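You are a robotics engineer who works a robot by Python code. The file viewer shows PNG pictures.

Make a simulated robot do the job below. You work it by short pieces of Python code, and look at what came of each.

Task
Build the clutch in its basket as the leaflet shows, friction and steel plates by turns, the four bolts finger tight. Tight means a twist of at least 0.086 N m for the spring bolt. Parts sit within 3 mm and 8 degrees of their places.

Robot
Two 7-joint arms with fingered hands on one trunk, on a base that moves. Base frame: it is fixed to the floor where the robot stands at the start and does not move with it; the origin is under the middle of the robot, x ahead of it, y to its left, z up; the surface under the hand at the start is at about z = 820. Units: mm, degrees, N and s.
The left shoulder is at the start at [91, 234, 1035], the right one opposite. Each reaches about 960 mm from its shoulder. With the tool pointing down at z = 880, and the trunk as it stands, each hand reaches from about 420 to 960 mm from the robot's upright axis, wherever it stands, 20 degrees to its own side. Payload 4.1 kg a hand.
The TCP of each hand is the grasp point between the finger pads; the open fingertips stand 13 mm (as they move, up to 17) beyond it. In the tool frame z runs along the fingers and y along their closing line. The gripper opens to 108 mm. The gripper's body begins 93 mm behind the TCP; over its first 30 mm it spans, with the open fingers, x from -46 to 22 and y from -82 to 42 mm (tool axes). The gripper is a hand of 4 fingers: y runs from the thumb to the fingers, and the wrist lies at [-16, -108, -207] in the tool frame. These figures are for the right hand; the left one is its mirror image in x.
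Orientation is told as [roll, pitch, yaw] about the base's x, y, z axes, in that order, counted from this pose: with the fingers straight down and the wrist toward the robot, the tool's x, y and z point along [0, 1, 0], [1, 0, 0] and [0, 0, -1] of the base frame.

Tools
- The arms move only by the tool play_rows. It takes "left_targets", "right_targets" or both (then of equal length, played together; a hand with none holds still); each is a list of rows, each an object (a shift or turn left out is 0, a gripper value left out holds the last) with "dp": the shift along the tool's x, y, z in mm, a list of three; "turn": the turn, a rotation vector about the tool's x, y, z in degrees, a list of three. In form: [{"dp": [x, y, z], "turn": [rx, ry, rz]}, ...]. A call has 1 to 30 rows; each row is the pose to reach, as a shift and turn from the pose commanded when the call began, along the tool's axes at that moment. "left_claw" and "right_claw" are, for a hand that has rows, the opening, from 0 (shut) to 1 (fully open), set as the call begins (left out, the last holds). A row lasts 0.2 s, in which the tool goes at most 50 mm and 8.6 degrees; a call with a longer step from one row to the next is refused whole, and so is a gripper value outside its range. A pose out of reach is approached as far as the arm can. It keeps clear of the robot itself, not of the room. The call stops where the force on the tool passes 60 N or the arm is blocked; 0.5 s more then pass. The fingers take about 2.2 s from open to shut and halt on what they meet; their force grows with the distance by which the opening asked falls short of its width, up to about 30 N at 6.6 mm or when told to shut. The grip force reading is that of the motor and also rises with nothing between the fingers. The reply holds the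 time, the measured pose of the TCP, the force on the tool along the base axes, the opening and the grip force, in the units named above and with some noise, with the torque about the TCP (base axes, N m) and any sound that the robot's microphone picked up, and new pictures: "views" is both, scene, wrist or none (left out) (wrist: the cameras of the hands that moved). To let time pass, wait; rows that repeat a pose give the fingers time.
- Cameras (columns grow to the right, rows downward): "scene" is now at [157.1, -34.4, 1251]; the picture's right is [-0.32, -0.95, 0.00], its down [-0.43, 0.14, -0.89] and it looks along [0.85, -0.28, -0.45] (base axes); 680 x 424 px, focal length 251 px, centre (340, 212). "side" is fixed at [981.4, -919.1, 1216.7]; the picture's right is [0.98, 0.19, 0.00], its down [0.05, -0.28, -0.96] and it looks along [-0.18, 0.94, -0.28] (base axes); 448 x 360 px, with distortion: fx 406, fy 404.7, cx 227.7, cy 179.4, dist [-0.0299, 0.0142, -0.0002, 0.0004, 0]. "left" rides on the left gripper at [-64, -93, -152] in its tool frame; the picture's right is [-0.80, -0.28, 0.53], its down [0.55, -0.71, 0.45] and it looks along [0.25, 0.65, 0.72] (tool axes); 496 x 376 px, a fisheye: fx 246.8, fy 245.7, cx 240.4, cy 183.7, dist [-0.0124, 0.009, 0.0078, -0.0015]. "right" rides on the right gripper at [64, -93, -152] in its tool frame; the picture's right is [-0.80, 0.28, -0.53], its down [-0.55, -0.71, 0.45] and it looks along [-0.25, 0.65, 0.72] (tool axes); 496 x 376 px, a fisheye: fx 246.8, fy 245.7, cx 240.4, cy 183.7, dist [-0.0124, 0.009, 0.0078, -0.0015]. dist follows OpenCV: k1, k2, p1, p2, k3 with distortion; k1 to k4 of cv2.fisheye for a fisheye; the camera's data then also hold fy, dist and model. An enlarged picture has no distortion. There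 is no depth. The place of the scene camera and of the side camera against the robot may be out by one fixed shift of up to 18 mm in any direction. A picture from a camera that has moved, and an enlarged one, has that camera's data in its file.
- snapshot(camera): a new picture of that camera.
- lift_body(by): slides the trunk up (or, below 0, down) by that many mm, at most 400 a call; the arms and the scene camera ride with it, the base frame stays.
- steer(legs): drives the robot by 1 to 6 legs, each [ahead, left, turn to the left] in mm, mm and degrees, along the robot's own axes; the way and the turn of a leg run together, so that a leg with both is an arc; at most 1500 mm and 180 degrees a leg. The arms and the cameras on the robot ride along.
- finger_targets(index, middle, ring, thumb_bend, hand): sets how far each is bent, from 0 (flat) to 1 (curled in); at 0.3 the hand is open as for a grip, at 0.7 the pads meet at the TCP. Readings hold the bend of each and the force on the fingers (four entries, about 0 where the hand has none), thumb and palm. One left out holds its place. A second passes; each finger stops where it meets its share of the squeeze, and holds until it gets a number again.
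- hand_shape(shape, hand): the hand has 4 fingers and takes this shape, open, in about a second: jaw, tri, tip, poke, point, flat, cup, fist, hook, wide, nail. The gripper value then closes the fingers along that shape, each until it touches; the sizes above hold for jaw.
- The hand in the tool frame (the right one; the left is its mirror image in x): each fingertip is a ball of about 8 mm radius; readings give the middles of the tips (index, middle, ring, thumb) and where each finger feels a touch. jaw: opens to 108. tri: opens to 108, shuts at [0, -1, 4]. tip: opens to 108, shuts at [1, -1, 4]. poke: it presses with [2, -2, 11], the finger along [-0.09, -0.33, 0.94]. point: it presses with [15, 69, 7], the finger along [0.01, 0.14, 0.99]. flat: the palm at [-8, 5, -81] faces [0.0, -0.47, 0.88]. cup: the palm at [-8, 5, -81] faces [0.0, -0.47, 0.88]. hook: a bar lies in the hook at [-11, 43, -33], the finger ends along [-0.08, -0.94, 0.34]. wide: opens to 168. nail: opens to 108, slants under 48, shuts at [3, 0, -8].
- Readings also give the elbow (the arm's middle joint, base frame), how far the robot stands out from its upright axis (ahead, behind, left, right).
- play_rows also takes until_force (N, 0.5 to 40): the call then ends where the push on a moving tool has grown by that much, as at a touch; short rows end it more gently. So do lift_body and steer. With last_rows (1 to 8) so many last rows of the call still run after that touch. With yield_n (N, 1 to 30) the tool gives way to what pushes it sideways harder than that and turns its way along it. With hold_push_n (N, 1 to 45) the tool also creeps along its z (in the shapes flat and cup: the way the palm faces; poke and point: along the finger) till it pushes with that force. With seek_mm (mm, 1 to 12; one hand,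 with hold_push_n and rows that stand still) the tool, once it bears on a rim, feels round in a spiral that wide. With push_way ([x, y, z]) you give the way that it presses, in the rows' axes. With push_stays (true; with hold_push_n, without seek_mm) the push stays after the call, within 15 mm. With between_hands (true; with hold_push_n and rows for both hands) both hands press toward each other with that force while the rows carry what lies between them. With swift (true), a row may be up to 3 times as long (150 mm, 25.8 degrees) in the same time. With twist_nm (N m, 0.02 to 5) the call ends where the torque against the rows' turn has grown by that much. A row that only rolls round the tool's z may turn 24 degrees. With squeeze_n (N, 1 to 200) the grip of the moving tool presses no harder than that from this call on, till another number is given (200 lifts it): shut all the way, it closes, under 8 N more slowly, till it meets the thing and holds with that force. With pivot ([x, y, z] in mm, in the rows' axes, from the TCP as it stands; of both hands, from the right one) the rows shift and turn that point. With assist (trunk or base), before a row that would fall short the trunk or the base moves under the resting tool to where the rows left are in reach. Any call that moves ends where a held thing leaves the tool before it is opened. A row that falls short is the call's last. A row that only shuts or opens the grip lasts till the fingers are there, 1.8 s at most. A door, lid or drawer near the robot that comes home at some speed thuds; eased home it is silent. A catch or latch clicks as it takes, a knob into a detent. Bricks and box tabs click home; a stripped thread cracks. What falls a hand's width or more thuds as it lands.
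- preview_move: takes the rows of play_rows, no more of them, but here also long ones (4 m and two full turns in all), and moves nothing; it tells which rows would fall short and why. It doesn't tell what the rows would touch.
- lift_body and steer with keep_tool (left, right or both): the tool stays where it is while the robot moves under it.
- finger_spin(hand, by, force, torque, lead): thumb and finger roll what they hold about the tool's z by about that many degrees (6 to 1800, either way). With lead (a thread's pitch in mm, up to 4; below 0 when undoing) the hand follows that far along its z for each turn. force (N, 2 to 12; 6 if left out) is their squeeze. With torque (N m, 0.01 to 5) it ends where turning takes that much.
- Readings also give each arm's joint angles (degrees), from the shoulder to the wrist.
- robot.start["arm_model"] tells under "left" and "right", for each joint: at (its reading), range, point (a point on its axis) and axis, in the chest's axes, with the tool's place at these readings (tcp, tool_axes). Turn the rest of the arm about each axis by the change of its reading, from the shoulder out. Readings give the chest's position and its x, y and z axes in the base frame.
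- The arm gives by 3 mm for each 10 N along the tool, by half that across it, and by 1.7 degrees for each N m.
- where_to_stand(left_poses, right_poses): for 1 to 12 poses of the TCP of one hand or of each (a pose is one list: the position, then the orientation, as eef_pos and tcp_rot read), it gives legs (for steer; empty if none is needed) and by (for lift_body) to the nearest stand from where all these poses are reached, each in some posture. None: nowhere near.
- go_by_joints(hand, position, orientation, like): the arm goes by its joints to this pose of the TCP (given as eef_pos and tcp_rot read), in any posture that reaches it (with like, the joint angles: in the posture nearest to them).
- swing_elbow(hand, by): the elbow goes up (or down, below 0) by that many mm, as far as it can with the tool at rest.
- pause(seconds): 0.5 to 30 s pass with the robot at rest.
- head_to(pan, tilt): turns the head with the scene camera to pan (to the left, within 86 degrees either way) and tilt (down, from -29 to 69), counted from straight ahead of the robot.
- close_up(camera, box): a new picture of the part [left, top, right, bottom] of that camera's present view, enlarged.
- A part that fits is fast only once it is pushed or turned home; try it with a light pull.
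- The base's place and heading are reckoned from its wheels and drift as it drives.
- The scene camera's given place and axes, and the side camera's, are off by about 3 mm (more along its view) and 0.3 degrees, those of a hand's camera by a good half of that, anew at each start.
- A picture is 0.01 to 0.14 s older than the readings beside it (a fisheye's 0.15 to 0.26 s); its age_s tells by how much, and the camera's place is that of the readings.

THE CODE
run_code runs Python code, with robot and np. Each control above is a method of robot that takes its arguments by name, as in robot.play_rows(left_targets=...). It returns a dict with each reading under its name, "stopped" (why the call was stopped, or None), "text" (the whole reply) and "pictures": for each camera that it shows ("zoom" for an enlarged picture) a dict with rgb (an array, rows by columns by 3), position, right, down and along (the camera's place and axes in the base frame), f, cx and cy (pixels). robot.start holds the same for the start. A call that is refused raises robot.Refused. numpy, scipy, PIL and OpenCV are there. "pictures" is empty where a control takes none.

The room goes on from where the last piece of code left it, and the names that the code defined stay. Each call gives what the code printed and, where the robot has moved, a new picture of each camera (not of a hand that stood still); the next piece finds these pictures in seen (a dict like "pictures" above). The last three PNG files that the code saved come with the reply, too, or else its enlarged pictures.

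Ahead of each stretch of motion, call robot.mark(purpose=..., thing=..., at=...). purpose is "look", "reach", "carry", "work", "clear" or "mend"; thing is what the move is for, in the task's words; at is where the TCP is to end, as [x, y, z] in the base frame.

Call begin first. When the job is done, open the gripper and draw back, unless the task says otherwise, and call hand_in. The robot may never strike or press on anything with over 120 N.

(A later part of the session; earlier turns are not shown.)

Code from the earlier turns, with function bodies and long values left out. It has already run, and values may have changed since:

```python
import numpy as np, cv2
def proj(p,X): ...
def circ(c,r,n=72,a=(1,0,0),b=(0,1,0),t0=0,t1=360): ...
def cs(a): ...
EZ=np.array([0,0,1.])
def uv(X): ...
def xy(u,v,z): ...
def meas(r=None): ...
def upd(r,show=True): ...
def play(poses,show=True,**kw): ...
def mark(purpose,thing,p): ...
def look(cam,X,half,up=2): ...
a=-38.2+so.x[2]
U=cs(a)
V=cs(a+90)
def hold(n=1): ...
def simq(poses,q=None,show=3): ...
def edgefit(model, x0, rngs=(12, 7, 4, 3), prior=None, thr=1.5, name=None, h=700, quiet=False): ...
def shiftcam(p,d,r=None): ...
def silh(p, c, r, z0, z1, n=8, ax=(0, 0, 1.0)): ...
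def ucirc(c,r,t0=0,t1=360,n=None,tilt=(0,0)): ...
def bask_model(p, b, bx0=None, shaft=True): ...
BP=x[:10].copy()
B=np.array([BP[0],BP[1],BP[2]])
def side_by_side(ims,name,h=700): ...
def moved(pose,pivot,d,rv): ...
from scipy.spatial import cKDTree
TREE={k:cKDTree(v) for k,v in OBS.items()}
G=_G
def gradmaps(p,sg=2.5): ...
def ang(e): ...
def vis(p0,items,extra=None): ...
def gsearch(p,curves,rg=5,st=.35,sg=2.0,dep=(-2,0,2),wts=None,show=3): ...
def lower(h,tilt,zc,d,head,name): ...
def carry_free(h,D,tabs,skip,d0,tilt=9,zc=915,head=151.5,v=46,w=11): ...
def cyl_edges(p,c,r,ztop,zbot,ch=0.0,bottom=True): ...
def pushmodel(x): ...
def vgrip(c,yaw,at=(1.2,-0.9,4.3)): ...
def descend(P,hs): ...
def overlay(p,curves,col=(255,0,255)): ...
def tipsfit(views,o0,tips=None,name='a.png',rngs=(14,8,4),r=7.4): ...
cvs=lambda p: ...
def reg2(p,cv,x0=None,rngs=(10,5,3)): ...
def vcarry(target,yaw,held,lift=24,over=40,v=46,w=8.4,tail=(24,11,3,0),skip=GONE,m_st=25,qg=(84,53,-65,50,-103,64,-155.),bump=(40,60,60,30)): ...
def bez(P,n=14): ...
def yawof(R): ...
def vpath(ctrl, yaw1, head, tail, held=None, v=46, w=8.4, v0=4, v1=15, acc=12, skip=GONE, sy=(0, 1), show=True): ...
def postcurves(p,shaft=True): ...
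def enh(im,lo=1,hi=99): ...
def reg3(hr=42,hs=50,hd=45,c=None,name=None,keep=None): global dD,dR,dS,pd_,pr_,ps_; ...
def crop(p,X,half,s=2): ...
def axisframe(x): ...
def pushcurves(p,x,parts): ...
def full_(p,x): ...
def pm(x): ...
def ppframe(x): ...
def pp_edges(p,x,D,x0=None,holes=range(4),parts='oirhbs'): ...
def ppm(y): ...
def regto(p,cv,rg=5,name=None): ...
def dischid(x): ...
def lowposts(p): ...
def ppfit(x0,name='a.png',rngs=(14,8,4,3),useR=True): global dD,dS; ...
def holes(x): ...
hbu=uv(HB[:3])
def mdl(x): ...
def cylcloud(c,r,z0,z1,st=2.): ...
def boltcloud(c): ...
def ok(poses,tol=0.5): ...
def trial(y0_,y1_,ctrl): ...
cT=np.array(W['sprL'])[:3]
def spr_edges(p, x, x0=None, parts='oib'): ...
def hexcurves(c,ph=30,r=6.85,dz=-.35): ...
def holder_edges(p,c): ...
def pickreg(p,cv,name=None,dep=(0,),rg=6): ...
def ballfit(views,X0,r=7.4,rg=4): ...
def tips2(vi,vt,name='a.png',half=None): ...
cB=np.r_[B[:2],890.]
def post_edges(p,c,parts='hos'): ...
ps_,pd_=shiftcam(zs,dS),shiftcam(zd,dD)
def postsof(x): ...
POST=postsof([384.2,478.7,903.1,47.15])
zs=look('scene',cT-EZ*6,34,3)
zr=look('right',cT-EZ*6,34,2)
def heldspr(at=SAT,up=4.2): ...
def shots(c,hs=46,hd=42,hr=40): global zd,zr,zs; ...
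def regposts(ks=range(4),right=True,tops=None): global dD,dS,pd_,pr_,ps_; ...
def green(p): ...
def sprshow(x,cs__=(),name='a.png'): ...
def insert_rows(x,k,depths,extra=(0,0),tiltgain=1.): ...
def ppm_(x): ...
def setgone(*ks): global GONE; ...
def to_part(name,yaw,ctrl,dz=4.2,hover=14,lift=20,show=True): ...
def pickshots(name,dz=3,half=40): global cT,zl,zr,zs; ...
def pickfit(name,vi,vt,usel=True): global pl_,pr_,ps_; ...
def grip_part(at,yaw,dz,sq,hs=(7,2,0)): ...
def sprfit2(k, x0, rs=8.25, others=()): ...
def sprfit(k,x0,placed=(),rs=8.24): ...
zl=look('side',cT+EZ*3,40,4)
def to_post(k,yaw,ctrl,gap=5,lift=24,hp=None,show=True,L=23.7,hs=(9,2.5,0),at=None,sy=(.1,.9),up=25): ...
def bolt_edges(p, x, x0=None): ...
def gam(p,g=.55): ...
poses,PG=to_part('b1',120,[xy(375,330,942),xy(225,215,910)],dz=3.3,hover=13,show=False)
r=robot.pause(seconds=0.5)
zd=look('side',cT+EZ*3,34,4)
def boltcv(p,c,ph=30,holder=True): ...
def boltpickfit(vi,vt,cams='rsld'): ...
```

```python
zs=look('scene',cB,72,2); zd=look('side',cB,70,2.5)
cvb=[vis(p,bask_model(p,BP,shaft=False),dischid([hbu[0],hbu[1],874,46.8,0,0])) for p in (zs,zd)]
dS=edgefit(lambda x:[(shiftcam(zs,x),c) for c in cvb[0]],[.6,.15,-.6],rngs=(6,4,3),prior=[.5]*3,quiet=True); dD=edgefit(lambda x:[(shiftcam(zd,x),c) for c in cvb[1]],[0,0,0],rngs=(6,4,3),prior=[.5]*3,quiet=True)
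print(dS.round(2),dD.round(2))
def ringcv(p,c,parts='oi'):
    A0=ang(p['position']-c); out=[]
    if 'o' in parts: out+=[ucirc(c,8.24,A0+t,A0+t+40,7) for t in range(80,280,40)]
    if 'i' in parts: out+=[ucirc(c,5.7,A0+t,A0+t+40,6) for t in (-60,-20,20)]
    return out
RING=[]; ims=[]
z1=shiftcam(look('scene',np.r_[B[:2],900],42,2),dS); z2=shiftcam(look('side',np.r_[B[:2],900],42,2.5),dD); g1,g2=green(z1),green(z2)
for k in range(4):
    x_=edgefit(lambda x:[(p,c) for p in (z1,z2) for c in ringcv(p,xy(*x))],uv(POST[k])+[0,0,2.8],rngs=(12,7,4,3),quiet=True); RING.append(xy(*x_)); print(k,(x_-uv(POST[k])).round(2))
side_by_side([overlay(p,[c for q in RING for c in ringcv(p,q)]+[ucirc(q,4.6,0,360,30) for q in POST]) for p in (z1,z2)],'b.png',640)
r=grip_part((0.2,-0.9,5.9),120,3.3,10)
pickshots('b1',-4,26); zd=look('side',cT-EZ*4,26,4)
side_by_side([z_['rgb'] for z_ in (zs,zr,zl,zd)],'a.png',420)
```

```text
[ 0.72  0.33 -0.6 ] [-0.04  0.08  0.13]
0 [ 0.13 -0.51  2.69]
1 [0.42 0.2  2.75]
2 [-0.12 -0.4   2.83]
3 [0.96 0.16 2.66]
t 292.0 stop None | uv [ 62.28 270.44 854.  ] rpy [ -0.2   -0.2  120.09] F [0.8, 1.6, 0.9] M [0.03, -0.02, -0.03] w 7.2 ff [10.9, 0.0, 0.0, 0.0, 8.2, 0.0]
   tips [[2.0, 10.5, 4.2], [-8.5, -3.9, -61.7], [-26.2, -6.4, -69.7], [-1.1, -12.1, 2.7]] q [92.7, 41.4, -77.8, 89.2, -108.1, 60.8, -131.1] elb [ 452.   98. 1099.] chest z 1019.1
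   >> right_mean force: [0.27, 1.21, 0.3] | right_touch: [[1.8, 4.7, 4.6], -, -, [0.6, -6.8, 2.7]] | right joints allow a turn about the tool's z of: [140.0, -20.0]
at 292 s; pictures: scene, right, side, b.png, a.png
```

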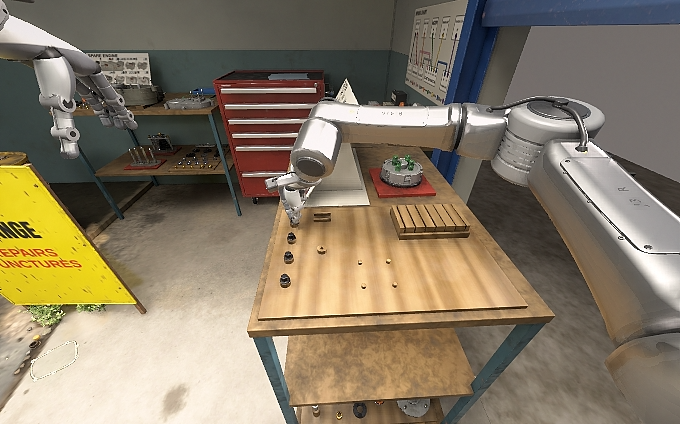

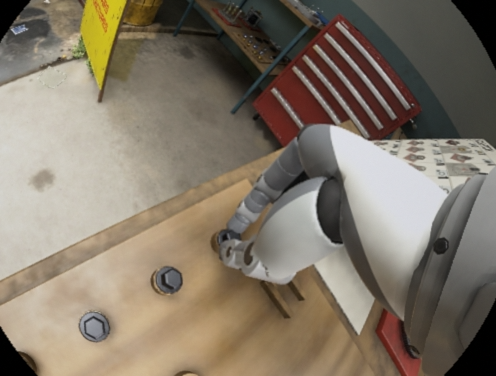

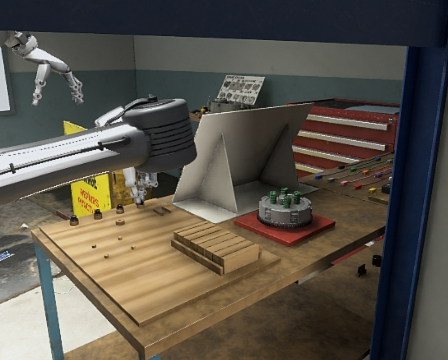

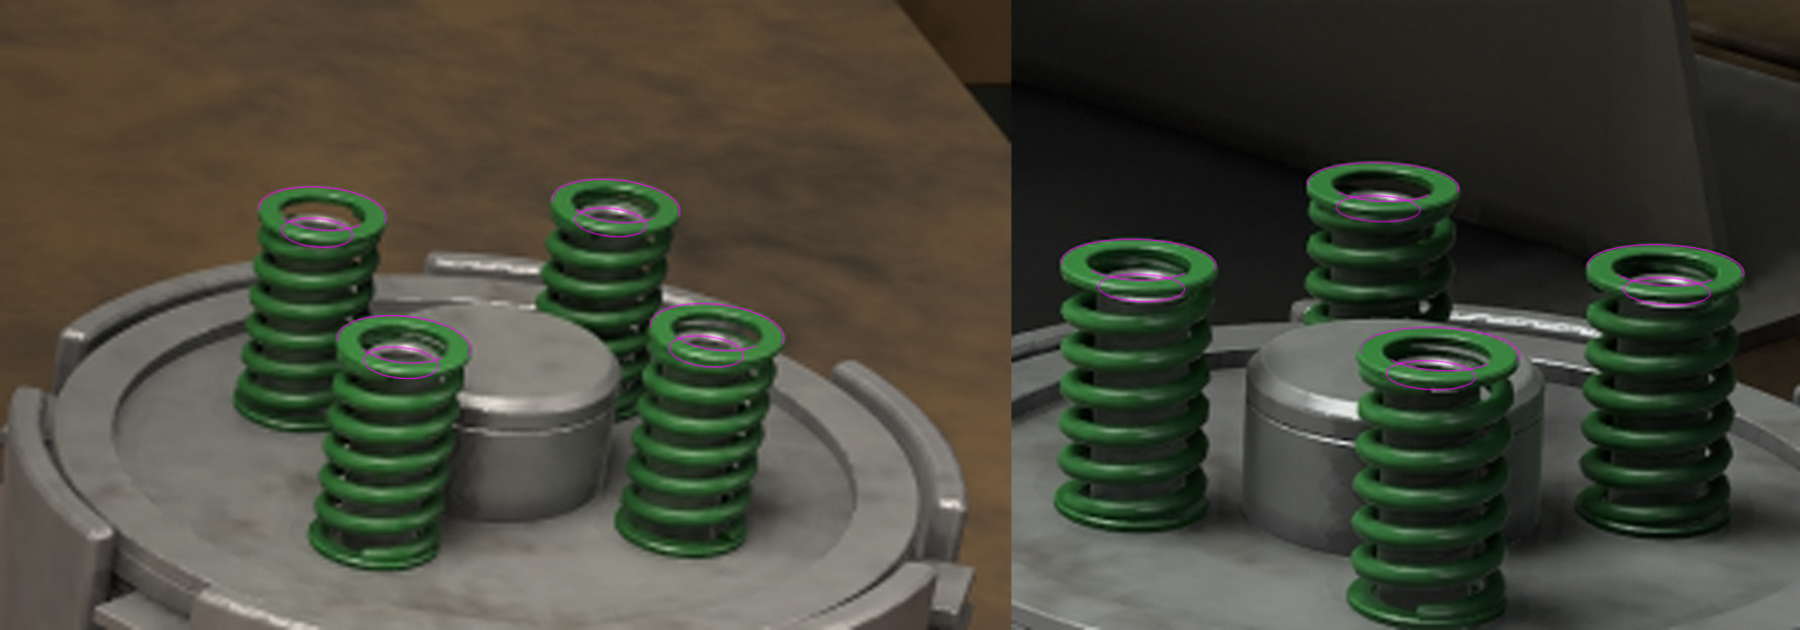

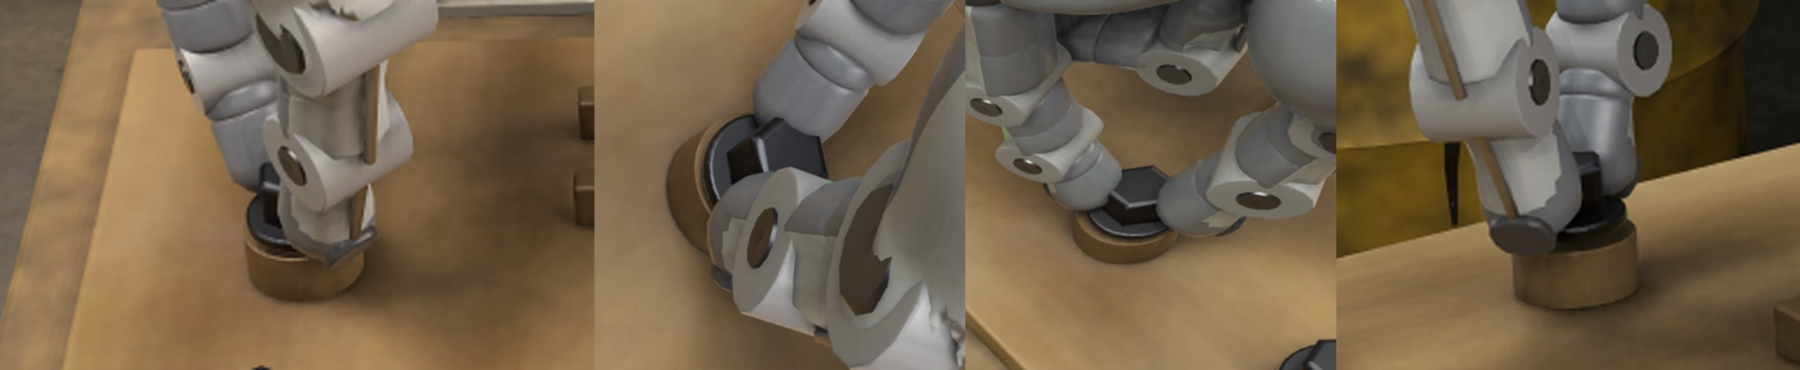

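```python
setgone('b1'); BOFF=1.9*U+0.4*V+1.6*EZ; BAT=(-1.0,-1.3,4.0)
def heldbolt():
    t=np.linspace(0,2*np.pi,14,endpoint=False); return np.vstack([np.c_[r_*np.cos(t),-.8+r_*np.sin(t),np.full(14,4+h)] for r_,h in ((9.7,6),(9.7,7.5),(3,12),(3,19.5))])
def bolt_to_post(k,yaw,ctrl,sy=(.1,.9),show=True,gap=6.5):
    hov_=vgrip(POST[k]+BOFF+EZ*(gap+19.5),yaw,BAT); q_=G.cmd[0]; Rq=G.cmd[1]
    pre_=[(q_+EZ*h,Rq) for h in (2.5,7.5)]; keep=G.cmd; G.cmd=pre_[-1]
    try: ps__=vpath([q_+EZ*45]+ctrl+[hov_[0]+EZ*34,hov_[0]+EZ*19],yaw,[(q_+EZ*22,Rq)],descend(hov_,(9,2.5,0)),heldbolt(),v0=9,show=show,sy=sy)
    finally: G.cmd=keep
    return pre_+ps__,hov_
poses,hov=bolt_to_post(1,86,[xy(240,200,915),xy(365,350,950)])
mark('carry','spring bolt',hov[0]-EZ*8)
r=play(ok(poses))
r=robot.pause(seconds=0.5); upd(r)
def bshots(k,dz=10,hs=34):
    global zs,zd,zr
    c=POST[k]+EZ*dz; zs=look('scene',c,hs,2); zd=look('side',c,hs,2.5); zr=look('right',c,hs,2)
    side_by_side([gam(p,.7)['rgb'] for p in (zs,zd,zr)],'a.png',520)
bshots(1)
```

```text
16 {'ha/leaflet': (31.3, 5.5), 'ha/door': (27.6, 7.0), 'ha/basket': (20.7, 14.5), 'ha/post0': (32.6, 14.5), 'ha/post1': (17.5, 14.5), 'ha/post2': (26.3, 14.5), 'ha/boss': (29.9, 14.5), 'he/table': (34.4, 1.0), 'he/basket': (8.1, 14.5), 'he/post0': (26.2, 14.5), 'he/post1': (5.0, 14.5), 'he/post2': (25.7, 10.0), 'he/boss': (19.4, 14.5)} end q [  92.   48.  -75.   40.  -97.   63. -157.] max err 0.0 elb z 1139.0
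[[64, 267, 876], [82, 263, 889], [115, 260, 898], [156, 263, 907], [196, 273, 916], [234, 291, 924], [268, 315, 932], [298, 345, 939], [323, 379, 946], [343, 416, 952], [356, 453, 957], [363, 482, 958], [365, 500, 954], [365, 500, 944], [365, 500, 937], [365, 500, 935]]
t 296.9 stop None | uv [363.23 501.16 934.1 ] rpy [-0.2  -0.2  85.79] F [0.1, 0.1, -1.0] M [0.01, -0.05, -0.01] w 6.4 ff [8.9, 0.1, 0.0, 0.1, 8.8, 0.0]
   tips [[0.6, 8.4, 4.2], [-9.1, -2.0, -63.6], [-27.0, -4.3, -71.5], [-1.1, -12.1, 2.7]] q [91.6, 49.1, -75.1, 42.5, -98.4, 63.7, -155.8] elb [ 502.   82. 1113.] chest z 1019.4
   >> right_touch: [[0.6, 5.7, 4.8], -, -, [-0.2, -6.3, 3.1]] | right joints allow a turn about the tool's z of: [50.0, -10.0]
t 297.4 stop None | uv [363.37 501.14 934.3 ] rpy [-0.2  -0.2  85.79] F [0.4, -0.2, -0.5] M [0.02, 0.0, -0.04] w 6.4 ff [8.9, 0.1, 0.0, 0.0, 8.7, 0.1]
   tips [[0.6, 8.4, 4.2], [-9.1, -2.0, -63.6], [-27.0, -4.3, -71.5], [-1.1, -12.1, 2.7]] q [91.6, 49.2, -75.1, 42.5, -98.4, 63.7, -155.8] elb [ 502.   82. 1113.] chest z 1019.4
   >> right_mean force: [-0.04, -0.02, -0.35] | right_touch: [[0.7, 4.7, 4.7], -, -, [0.4, -6.7, 3.2]]
at 297 s; pictures: scene, right, side, a.png
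```

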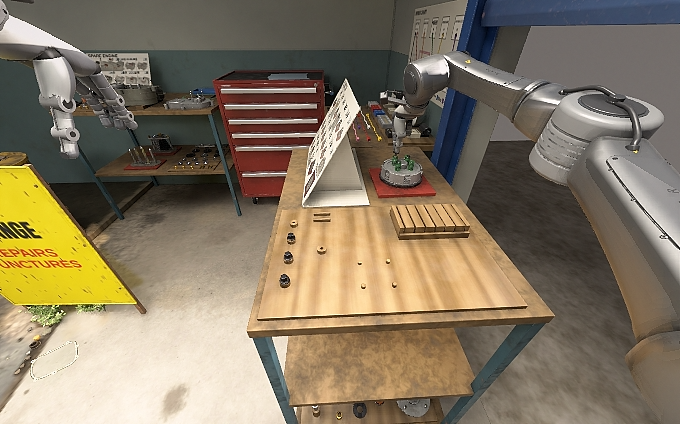

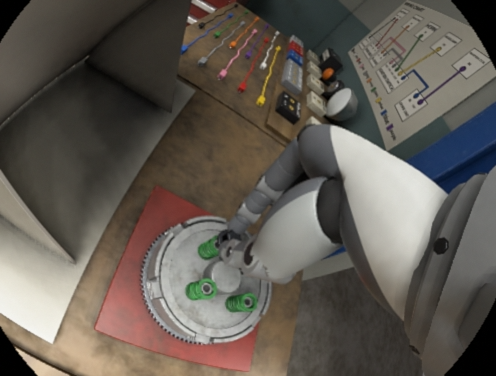

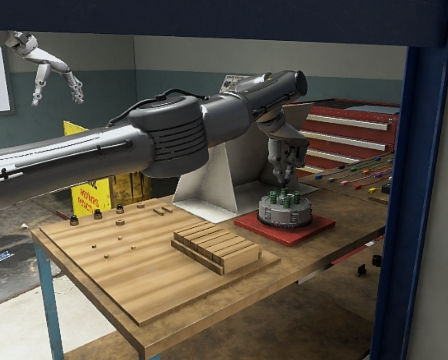

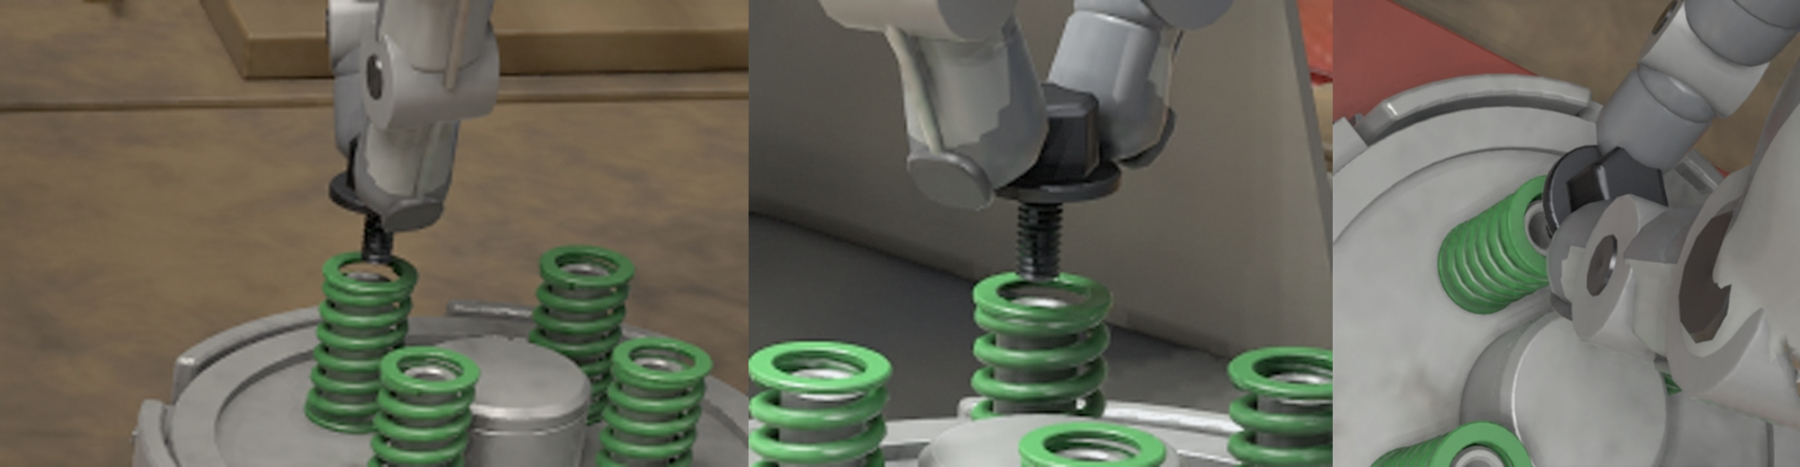

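```python
def regrings(ks=range(4)):
    global ps_,pd_,dS,dD
    def cvof(p):
        H_,W_=p['rgb'].shape[:2]; out=[]
        for k in ks:
            for c in ringcv(p,RING[k]):
                q=proj(p,c)
                if (q>8).all() and (q[:,0]<W_-8).all() and (q[:,1]<H_-8).all(): out.append(c)
        return out
    c1=cvof(shiftcam(zs,dS)); dS=edgefit(lambda x:[(shiftcam(zs,x),c) for c in c1],dS,rngs=(12,7,4,3),prior=[.7]*3,quiet=True)
    c2=cvof(zd); dD=edgefit(lambda x:[(shiftcam(zd,x),c) for c in c2],dD,rngs=(12,7,4,3),prior=[.7]*3,quiet=True)
    ps_,pd_=shiftcam(gam(zs,.6),dS),shiftcam(gam(zd,.6),dD); print('dS',dS.round(2),'dD',dD.round(2)); return c1,c2
BD=dict(rs=2.75,L=12.0,rf=9.7,tf=1.7)
def held_bolt_edges(p,x,k,side):
    # x: tip u,v,z, tilt to U, to V
    c,e1,e2,n=axisframe(x); A0=ang(p['position']-POST[k]); out=list(silh(p,c,BD['rs'],1.2,BD['L']-(6.5 if p is ps_ else 3.2),7,n))
    out.append(circ(c,BD['rs']-.35,6,e1,e2,A0-55,A0+55))
    for t0,t1 in side: out.append(circ(c+n*BD['L'],BD['rf'],8,e1,e2,A0+t0,A0+t1))
    return out
def boltfit(k,x0=None,fs=((-88,-55),(-55,-25)),fd=((-35,0),(0,40),(40,85)),name='b.png'):
    if x0 is None: x0=np.r_[uv(POST[k]+EZ*6),0,0]
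    x0=np.array(x0,float); sh=[]
    for p,sd in ((ps_,fs),(pd_,fd)):
        d=gsearch(p,held_bolt_edges(p,x0,k,sd),rg=3.2,st=.15,sg=3,dep=(0,)); X=xy(*x0[:3])-d; sh.append((p['position'],(X-p['position'])/np.linalg.norm(X-p['position'])))
    A_=sum(np.eye(3)-np.outer(d,d) for o,d in sh); X=np.linalg.solve(A_,sum((np.eye(3)-np.outer(d,d))@o for o,d in sh)); x0[:3]=uv(X)
    x=edgefit(lambda x:[(p,c) for p,sd in ((ps_,fs),(pd_,fd)) for c in held_bolt_edges(p,x,k,sd)],x0,rngs=(10,6,4),prior=[3,3,3,4,4],name=name,h=640)
    u_=uv(POST[k]); print('bolt tip from the post: U %.2f V %.2f, gap %.1f, tilt %.2f %.2f'%(x[0]-u_[0],x[1]-u_[1],x[2]-u_[2],x[3],x[4])); return x
c1_,c2_=regrings()
xb=boltfit(1)
side_by_side([crop(p,POST[1]+EZ*13,17,2)['rgb'] for p in (ps_,pd_)],'a.png',800)
```

```text
dS [ 0.64  0.2  -0.6 ] dD [-0.04  0.05  0.14]
gsearch [ 0.99 -0.5  -1.1   0.  ] next [ 0.78 -0.65  0.55  0.  ]
gsearch [ 0.92  0.4  -0.8   0.  ] next [0.67 0.1  1.   0.  ]
fit [364.46 496.16 908.45  -0.21   0.44] med 0.57 n 83
bolt tip from the post: U 0.79 V -1.59, gap 5.3, tilt -0.21 0.44
at 297 s; pictures: b.png, a.png
```

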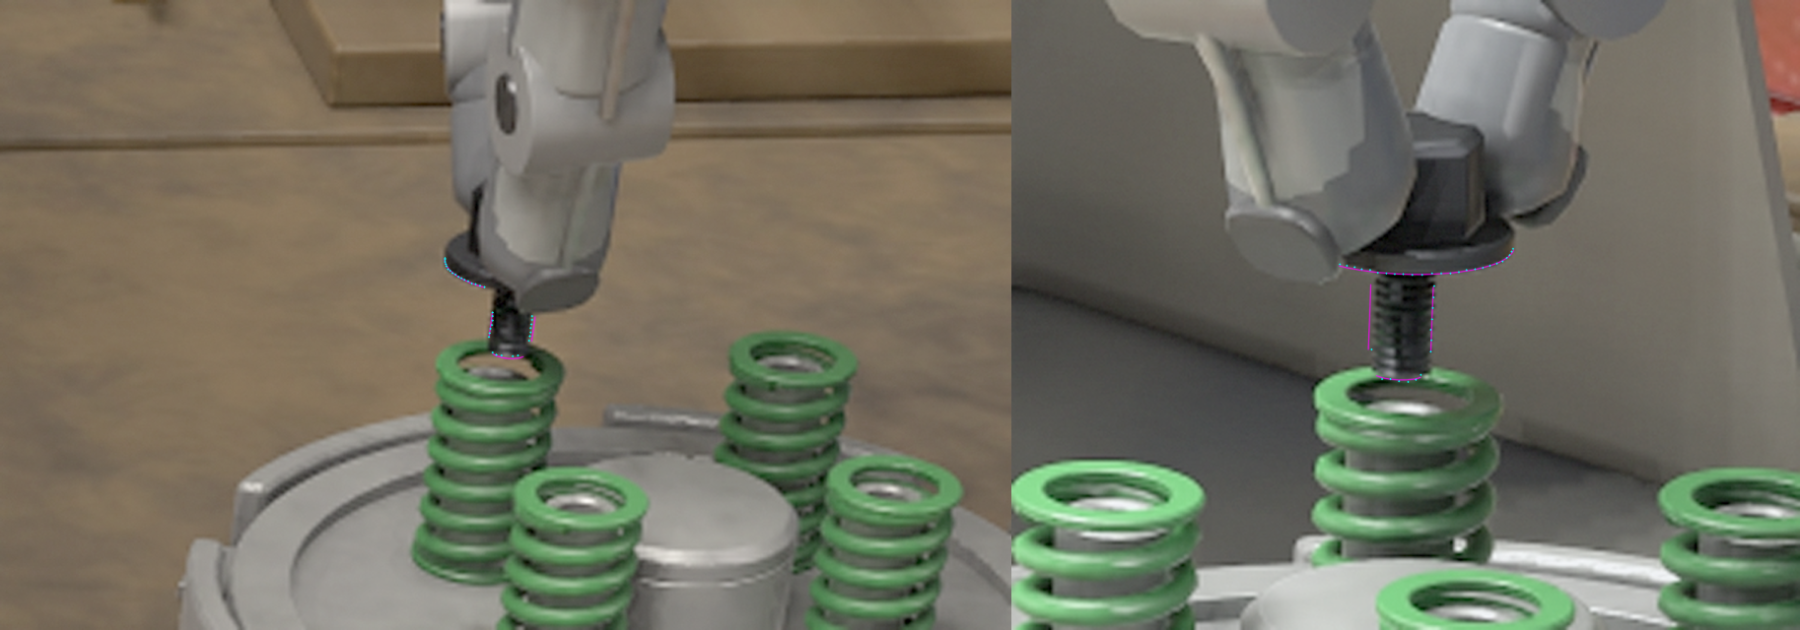

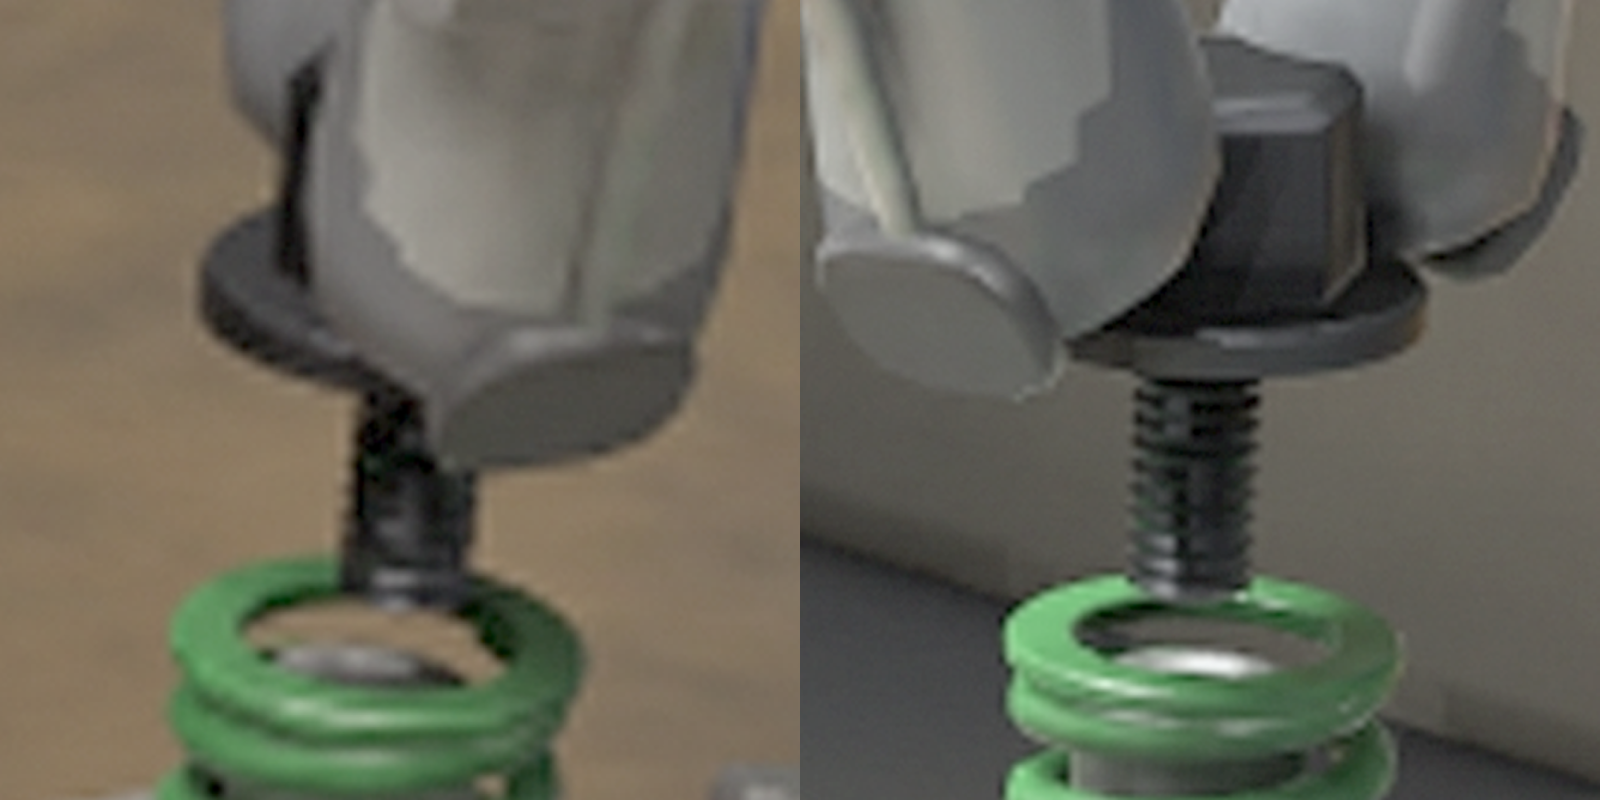

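```python
zr=look('right',np.r_[B[:2],903],42,2)
def rightreg(ks,name=None):
    cv=[c for k in ks for c in ringcv(zr,RING[k],'o')+[ucirc(RING[k],5.7,t,t+60,7) for t in range(0,360,60)]]
    cv=vis(zr,[(zr,c) for c in cv]); return pickreg(gam(zr,.8),cv,dep=(-3,0,3)),cv
pr_,cv_=rightreg((2,3))
holecv=lambda q:[ucirc(q,3.05,t,t+60,6) for t in range(0,360,60)]+[ucirc(q-EZ*.5,4.9,t,t+60,7) for t in range(0,360,60)]
side_by_side([overlay(crop(pr_,POST[k],12,2),cv_+[ucirc(POST[k],3.05,0,360,40),ucirc(POST[k]-EZ*.5,4.9,0,360,40)]) for k in (1,2,3)],'a.png',600)
side_by_side([overlay(crop(p,POST[1],14,2),list(silh(p,np.r_[POST[1][:2],0],4.96,890,902.5,6))+[ucirc(POST[1]-EZ*.2,4.5,ang(p['position']-POST[1])+100,ang(p['position']-POST[1])+260,20)]) for p in (ps_,pd_)],'b.png',800)
```

```text
gsearch [0.99 0.   0.5  0.  ] next [ 0.95  0.   -1.   -3.  ]
reg [-0.17 -0.46 -0.34] in cam axes [-0.17  0.57 -0.01]
at 297 s; pictures: a.png, b.png
```

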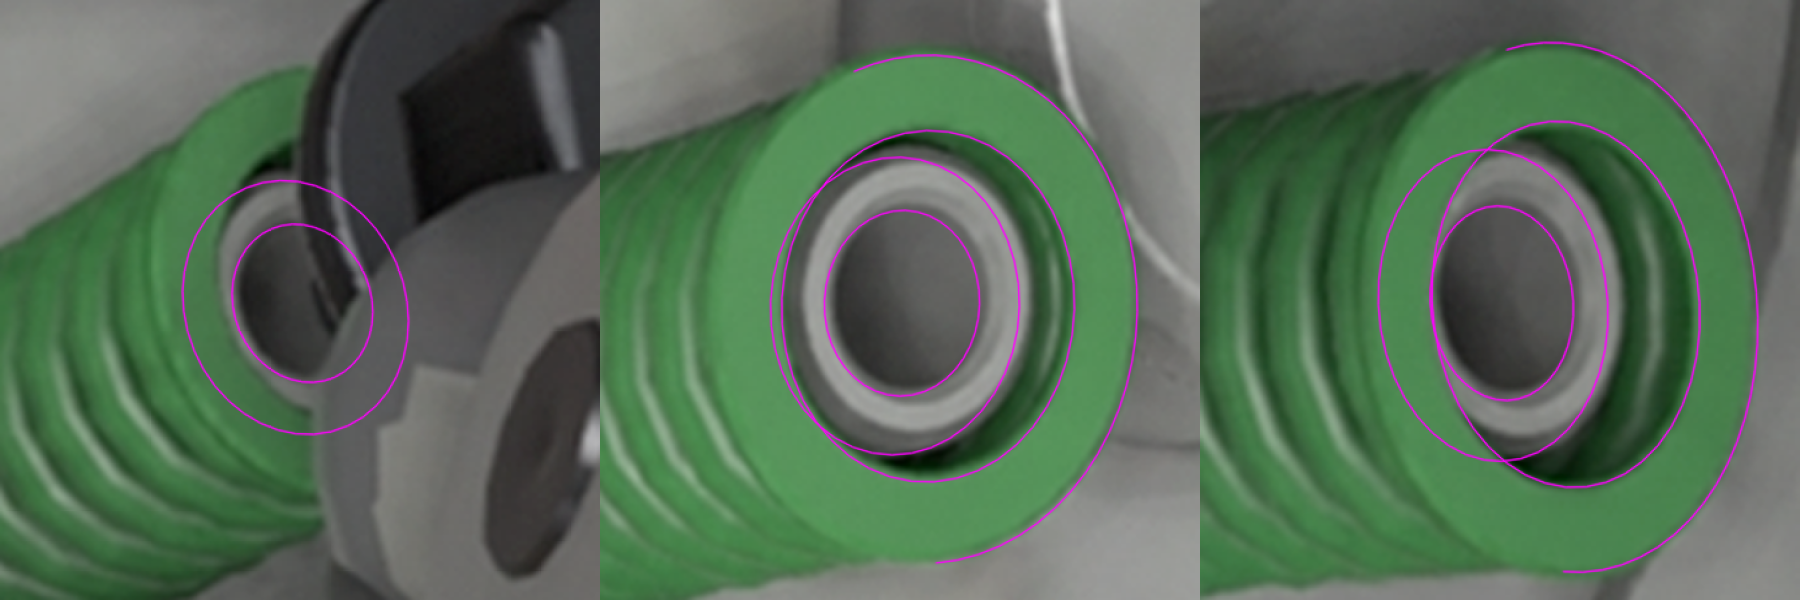

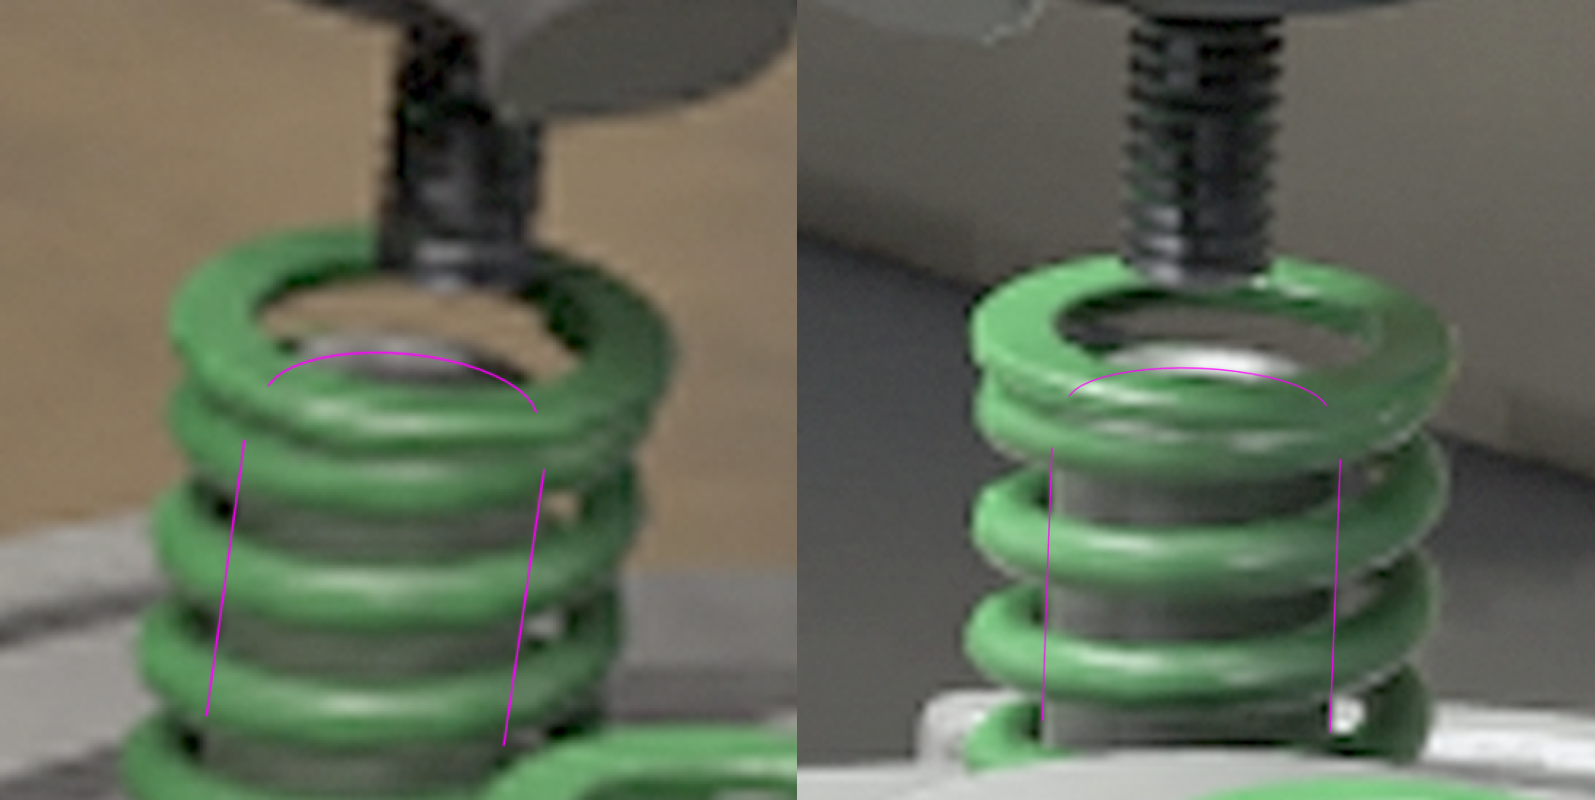

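```python
POST=[np.r_[q[:2],903.7] for q in POST]
def binsert(x,k,depths,extra=(0,0),tiltgain=1.):
    tip=xy(*x[:3]); u_=uv(POST[k]); d_=(u_[0]-x[0]+extra[0])*U+(u_[1]-x[1]+extra[1])*V; rv_=tiltgain*(-x[3]*V+x[4]*U); gap=x[2]-u_[2]
    A_=moved(G.cmd,tip,d_,rv_); return [moved(G.cmd,tip,d_*.8-EZ*1,rv_*.8)]+[(A_[0]-EZ*(gap+h),A_[1]) for h in depths]
def touch_rows(rows,**kw):
    # after a stop the commanded pose lies on the rows' line; keep that line, and take the height from the reading
    bias=G.cmd[0][2]-meas()[0][2]; r_=play(rows,**kw)
    if r_['stopped']: G.cmd=(np.r_[rows[-1][0][:2],meas()[0][2]+bias],rows[-1][1])
    return r_
rows=ok(binsert(xb,1,(-2.2,-.8,.6,2,3.5,5,6.5,8,9.5),extra=(0,-.15)))
z_hover=G.cmd[0][2]
r=touch_rows(rows,until_force=2.5)
print('went down',z_hover-G.cmd[0][2],'tip under the post top',z_hover-G.cmd[0][2]-(xb[2]-903.7))
bshots(1,6,26)
```

```text
!! off 4.6
t 300.0 stop stopped in row 10 (right hand): the force on the tool changed by as much as was asked; the commanded pose now lies on the row's line, as far along as the tool got | uv [363.01 501.12 925.  ] rpy [ 0.4  -0.6  85.69] F [0.9, -1.0, -0.6] M [0.0, -0.02, 0.0] w 8.3 ff [9.5, 0.1, 0.0, 0.0, 9.8, 0.0]
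   tips [[1.0, 10.4, 5.3], [-9.1, -2.0, -63.6], [-27.0, -4.3, -71.5], [-0.4, -12.8, 1.7]] q [90.6, 49.2, -75.1, 43.1, -98.7, 62.3, -155.0] elb [ 502.   84. 1107.] chest z 1019.4
   >> right_touch: [[2.0, 5.2, 4.8], -, -, [-0.4, -6.7, 3.4]] | right joints allow a turn about the tool's z of: [50.0, -10.0] | stopped in row 10 (right hand): the force on the tool changed by as much as was asked; the commanded pose now lies on the row's line, as far along as the tool got
went down 9.299999999999955 tip under the post top 4.554338111666084
at 300 s; pictures: scene, right, side, a.png
```

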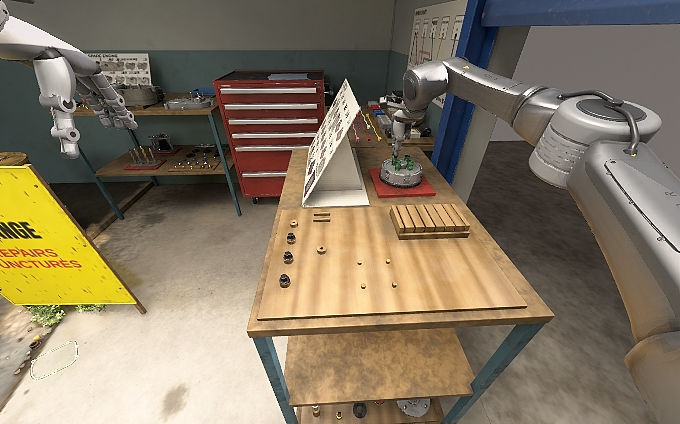

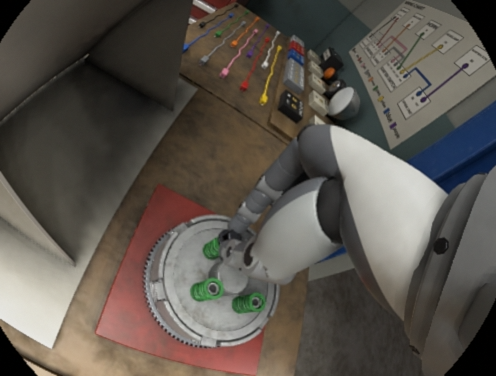

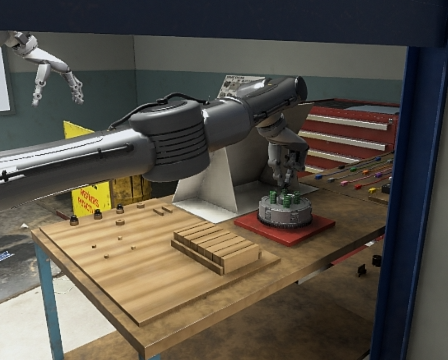

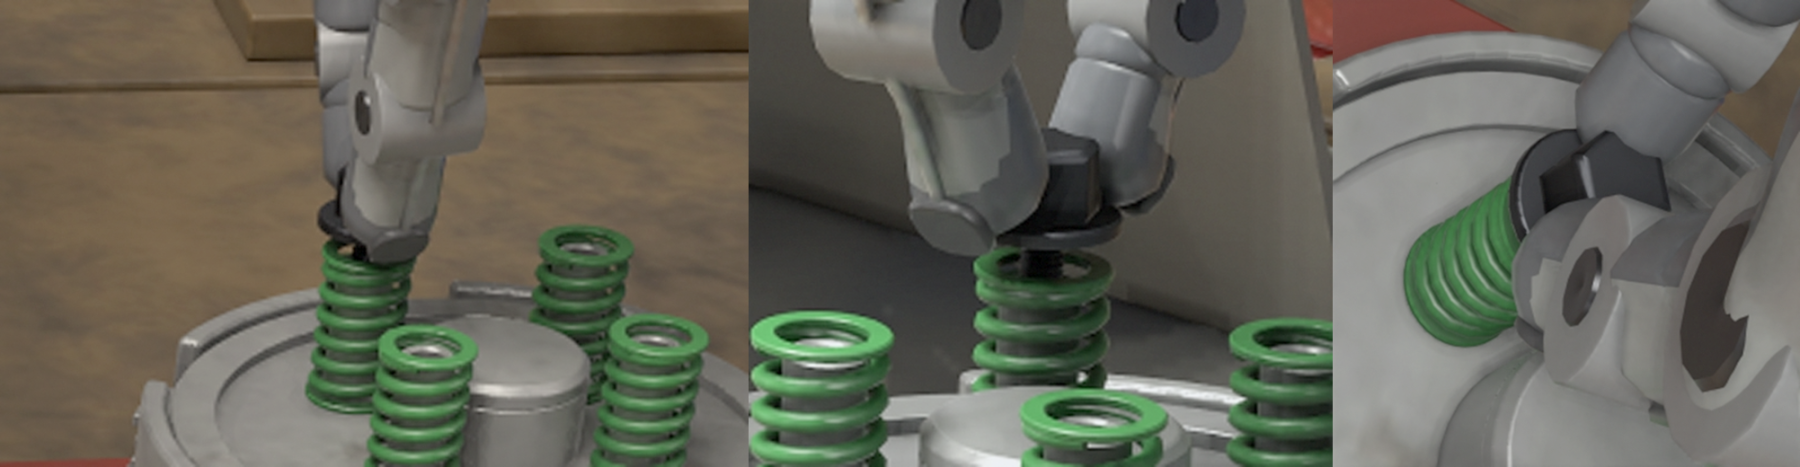

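```python
def flangez(k,z0,ks=None,fd=((-30,5),(5,45),(45,85)),fs=((-88,-55),),rg=3,name='b.png',reg=True):
    if reg: regrings([j for j in range(4) if j!=k] if ks is None else ks)
    cvf=lambda p,x,sd:[ucirc(xy(*x),BD['rf'],ang(p['position']-POST[k])+t0,ang(p['position']-POST[k])+t1,8) for t0,t1 in sd]
    u_=uv(POST[k]); x0=np.r_[u_[:2],z0]; gx,gy=gradmaps(pd_,3); best=[]
    for z_ in np.arange(z0-rg,z0+rg,.05):
        q=np.round(proj(pd_,np.vstack(cvf(pd_,np.r_[u_[:2],z_],fd)))).astype(int); best.append((gy[q[:,1],q[:,0]].sum(1).clip(-9,9).mean(),z_))
    x0[2]=max(best)[1]
    x=edgefit(lambda x:[(p,c) for p,sd in ((ps_,fs),(pd_,fd)) for c in cvf(p,x,sd)],x0,rngs=(7,5,3),prior=[.6,.6,2],name=name,h=600,quiet=True)
    print('flange underside z %.2f (over the spring top %.2f), off U %.2f V %.2f'%(x[2],x[2]-RING[k][2],x[0]-u_[0],x[1]-u_[1])); return x
f0_=flangez(1,911,name='c.png')
mark('work','spring bolt',G.cmd[0]-EZ*5)
r=robot.finger_spin(hand='right',by=720,force=6,torque=0.12,lead=0.8); upd(r); print(r['text'])
bshots(1,6,26)
f1_=flangez(1,909.5)
```

```text
dS [ 0.83 -0.58 -0.88] dD [-0.14 -0.23 -0.27]
flange underside z 912.61 (over the spring top 6.76), off U -0.05 V -0.23
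t 303.9 stop the arm has no room for the strokes | uv [363.53 501.26 925.  ] rpy [ 0.7  -0.4  55.89] F [0.7, -1.1, 1.4] M [0.02, -0.03, 0.01] w 6.6 ff [5.9, 0.0, 0.0, 0.0, 5.6, 0.1]
   tips [[2.0, 8.6, 5.1], [-9.1, -2.0, -63.6], [-27.0, -4.3, -71.5], [-0.4, -13.9, 2.9]] q [96.0, 42.8, -82.7, 38.0, -108.0, 73.9, -123.1] elb [ 456.   92. 1120.] chest z 1019.4
   >> right_touch: [[1.6, 4.1, 5.0], -, -, [0.9, -7.9, 3.0]] | fingers rolled: 30.0 | strokes: 1 | stopped: the arm has no room for the strokes
t: 303.9
left_eef_pos: [302.8, 108.0, 1097.5]
left_tcp_rot: [0.1, 0.2, 58.0]
left_contact_force: [0.2, -0.5, -0.9]
left_moment: [0.03, 0.0, 0.03]
left_grip_width: 107.5
left_finger_force: 0.0
left_shape: jaw
left_bend: [0.3, 0.3, 0.3, 0.3]
left_finger forces: [0.0, 0.1, 0.0, 0.1, 0.0, 0.1]
left_fingertips: [[-9.6, 61.5, 4.4], [10.7, 61.6, 4.2], [28.3, 62.4, 0.2], [7.0, -60.9, 1.4]]
left_joint angles: [78.2, 73.9, -32.4, 121.3, 83.0, -102.5, 61.4]
left_elbow: [-53.0, 18.9, 1107.5]
right_eef_pos: [943.9, 40.4, 925.0]
right_tcp_rot: [0.7, -0.4, 18.9]
right_contact_force: [0.7, -1.1, 1.4]
right_moment: [0.02, -0.03, 0.01]
right_grip_width: 6.6
right_finger_force: 6.1
right_shape: tip
right_bend: [0.68, 1.0, 1.0, 0.66]
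right_finger forces: [5.9, 0.0, 0.0, 0.0, 5.6, 0.1]
right_fingertips: [[2.0, 8.6, 5.1], [-9.1, -2.0, -63.6], [-27.0, -4.3, -71.5], [-0.4, -13.9, 2.9]]
right_touch: [[1.6, 4.1, 5.0], -, -, [0.9, -7.9, 3.0]]
right_joint angles: [96.0, 42.8, -82.7, 38.0, -108.0, 73.9, -123.1]
right_elbow: [771.3, -342.4, 1120.5]
trunk travel left (down, up): [-526.0, 414.0]
robot x, y, heading: [232.0, -535.9, 57.8]
stands out: [908.0, 289.0, 615.0, 420.0]
chest position: [237.9, -529.6, 1019.4]
chest axes: [[0.5304, 0.8477, -0.0045], [-0.8477, 0.5304, -0.0005], [0.002, 0.0041, 1.0]]
head pan, tilt: [-8.1, 36.0]
fingers rolled: 30.0
strokes: 1
stopped: the arm has no room for the strokes
dS [ 0.85 -0.62 -0.69] dD [-0.03 -0.22 -0.17]
flange underside z 912.51 (over the spring top 6.66), off U -0.35 V 0.33
at 304 s; pictures: scene, right, side, c.png, a.png, b.png
```

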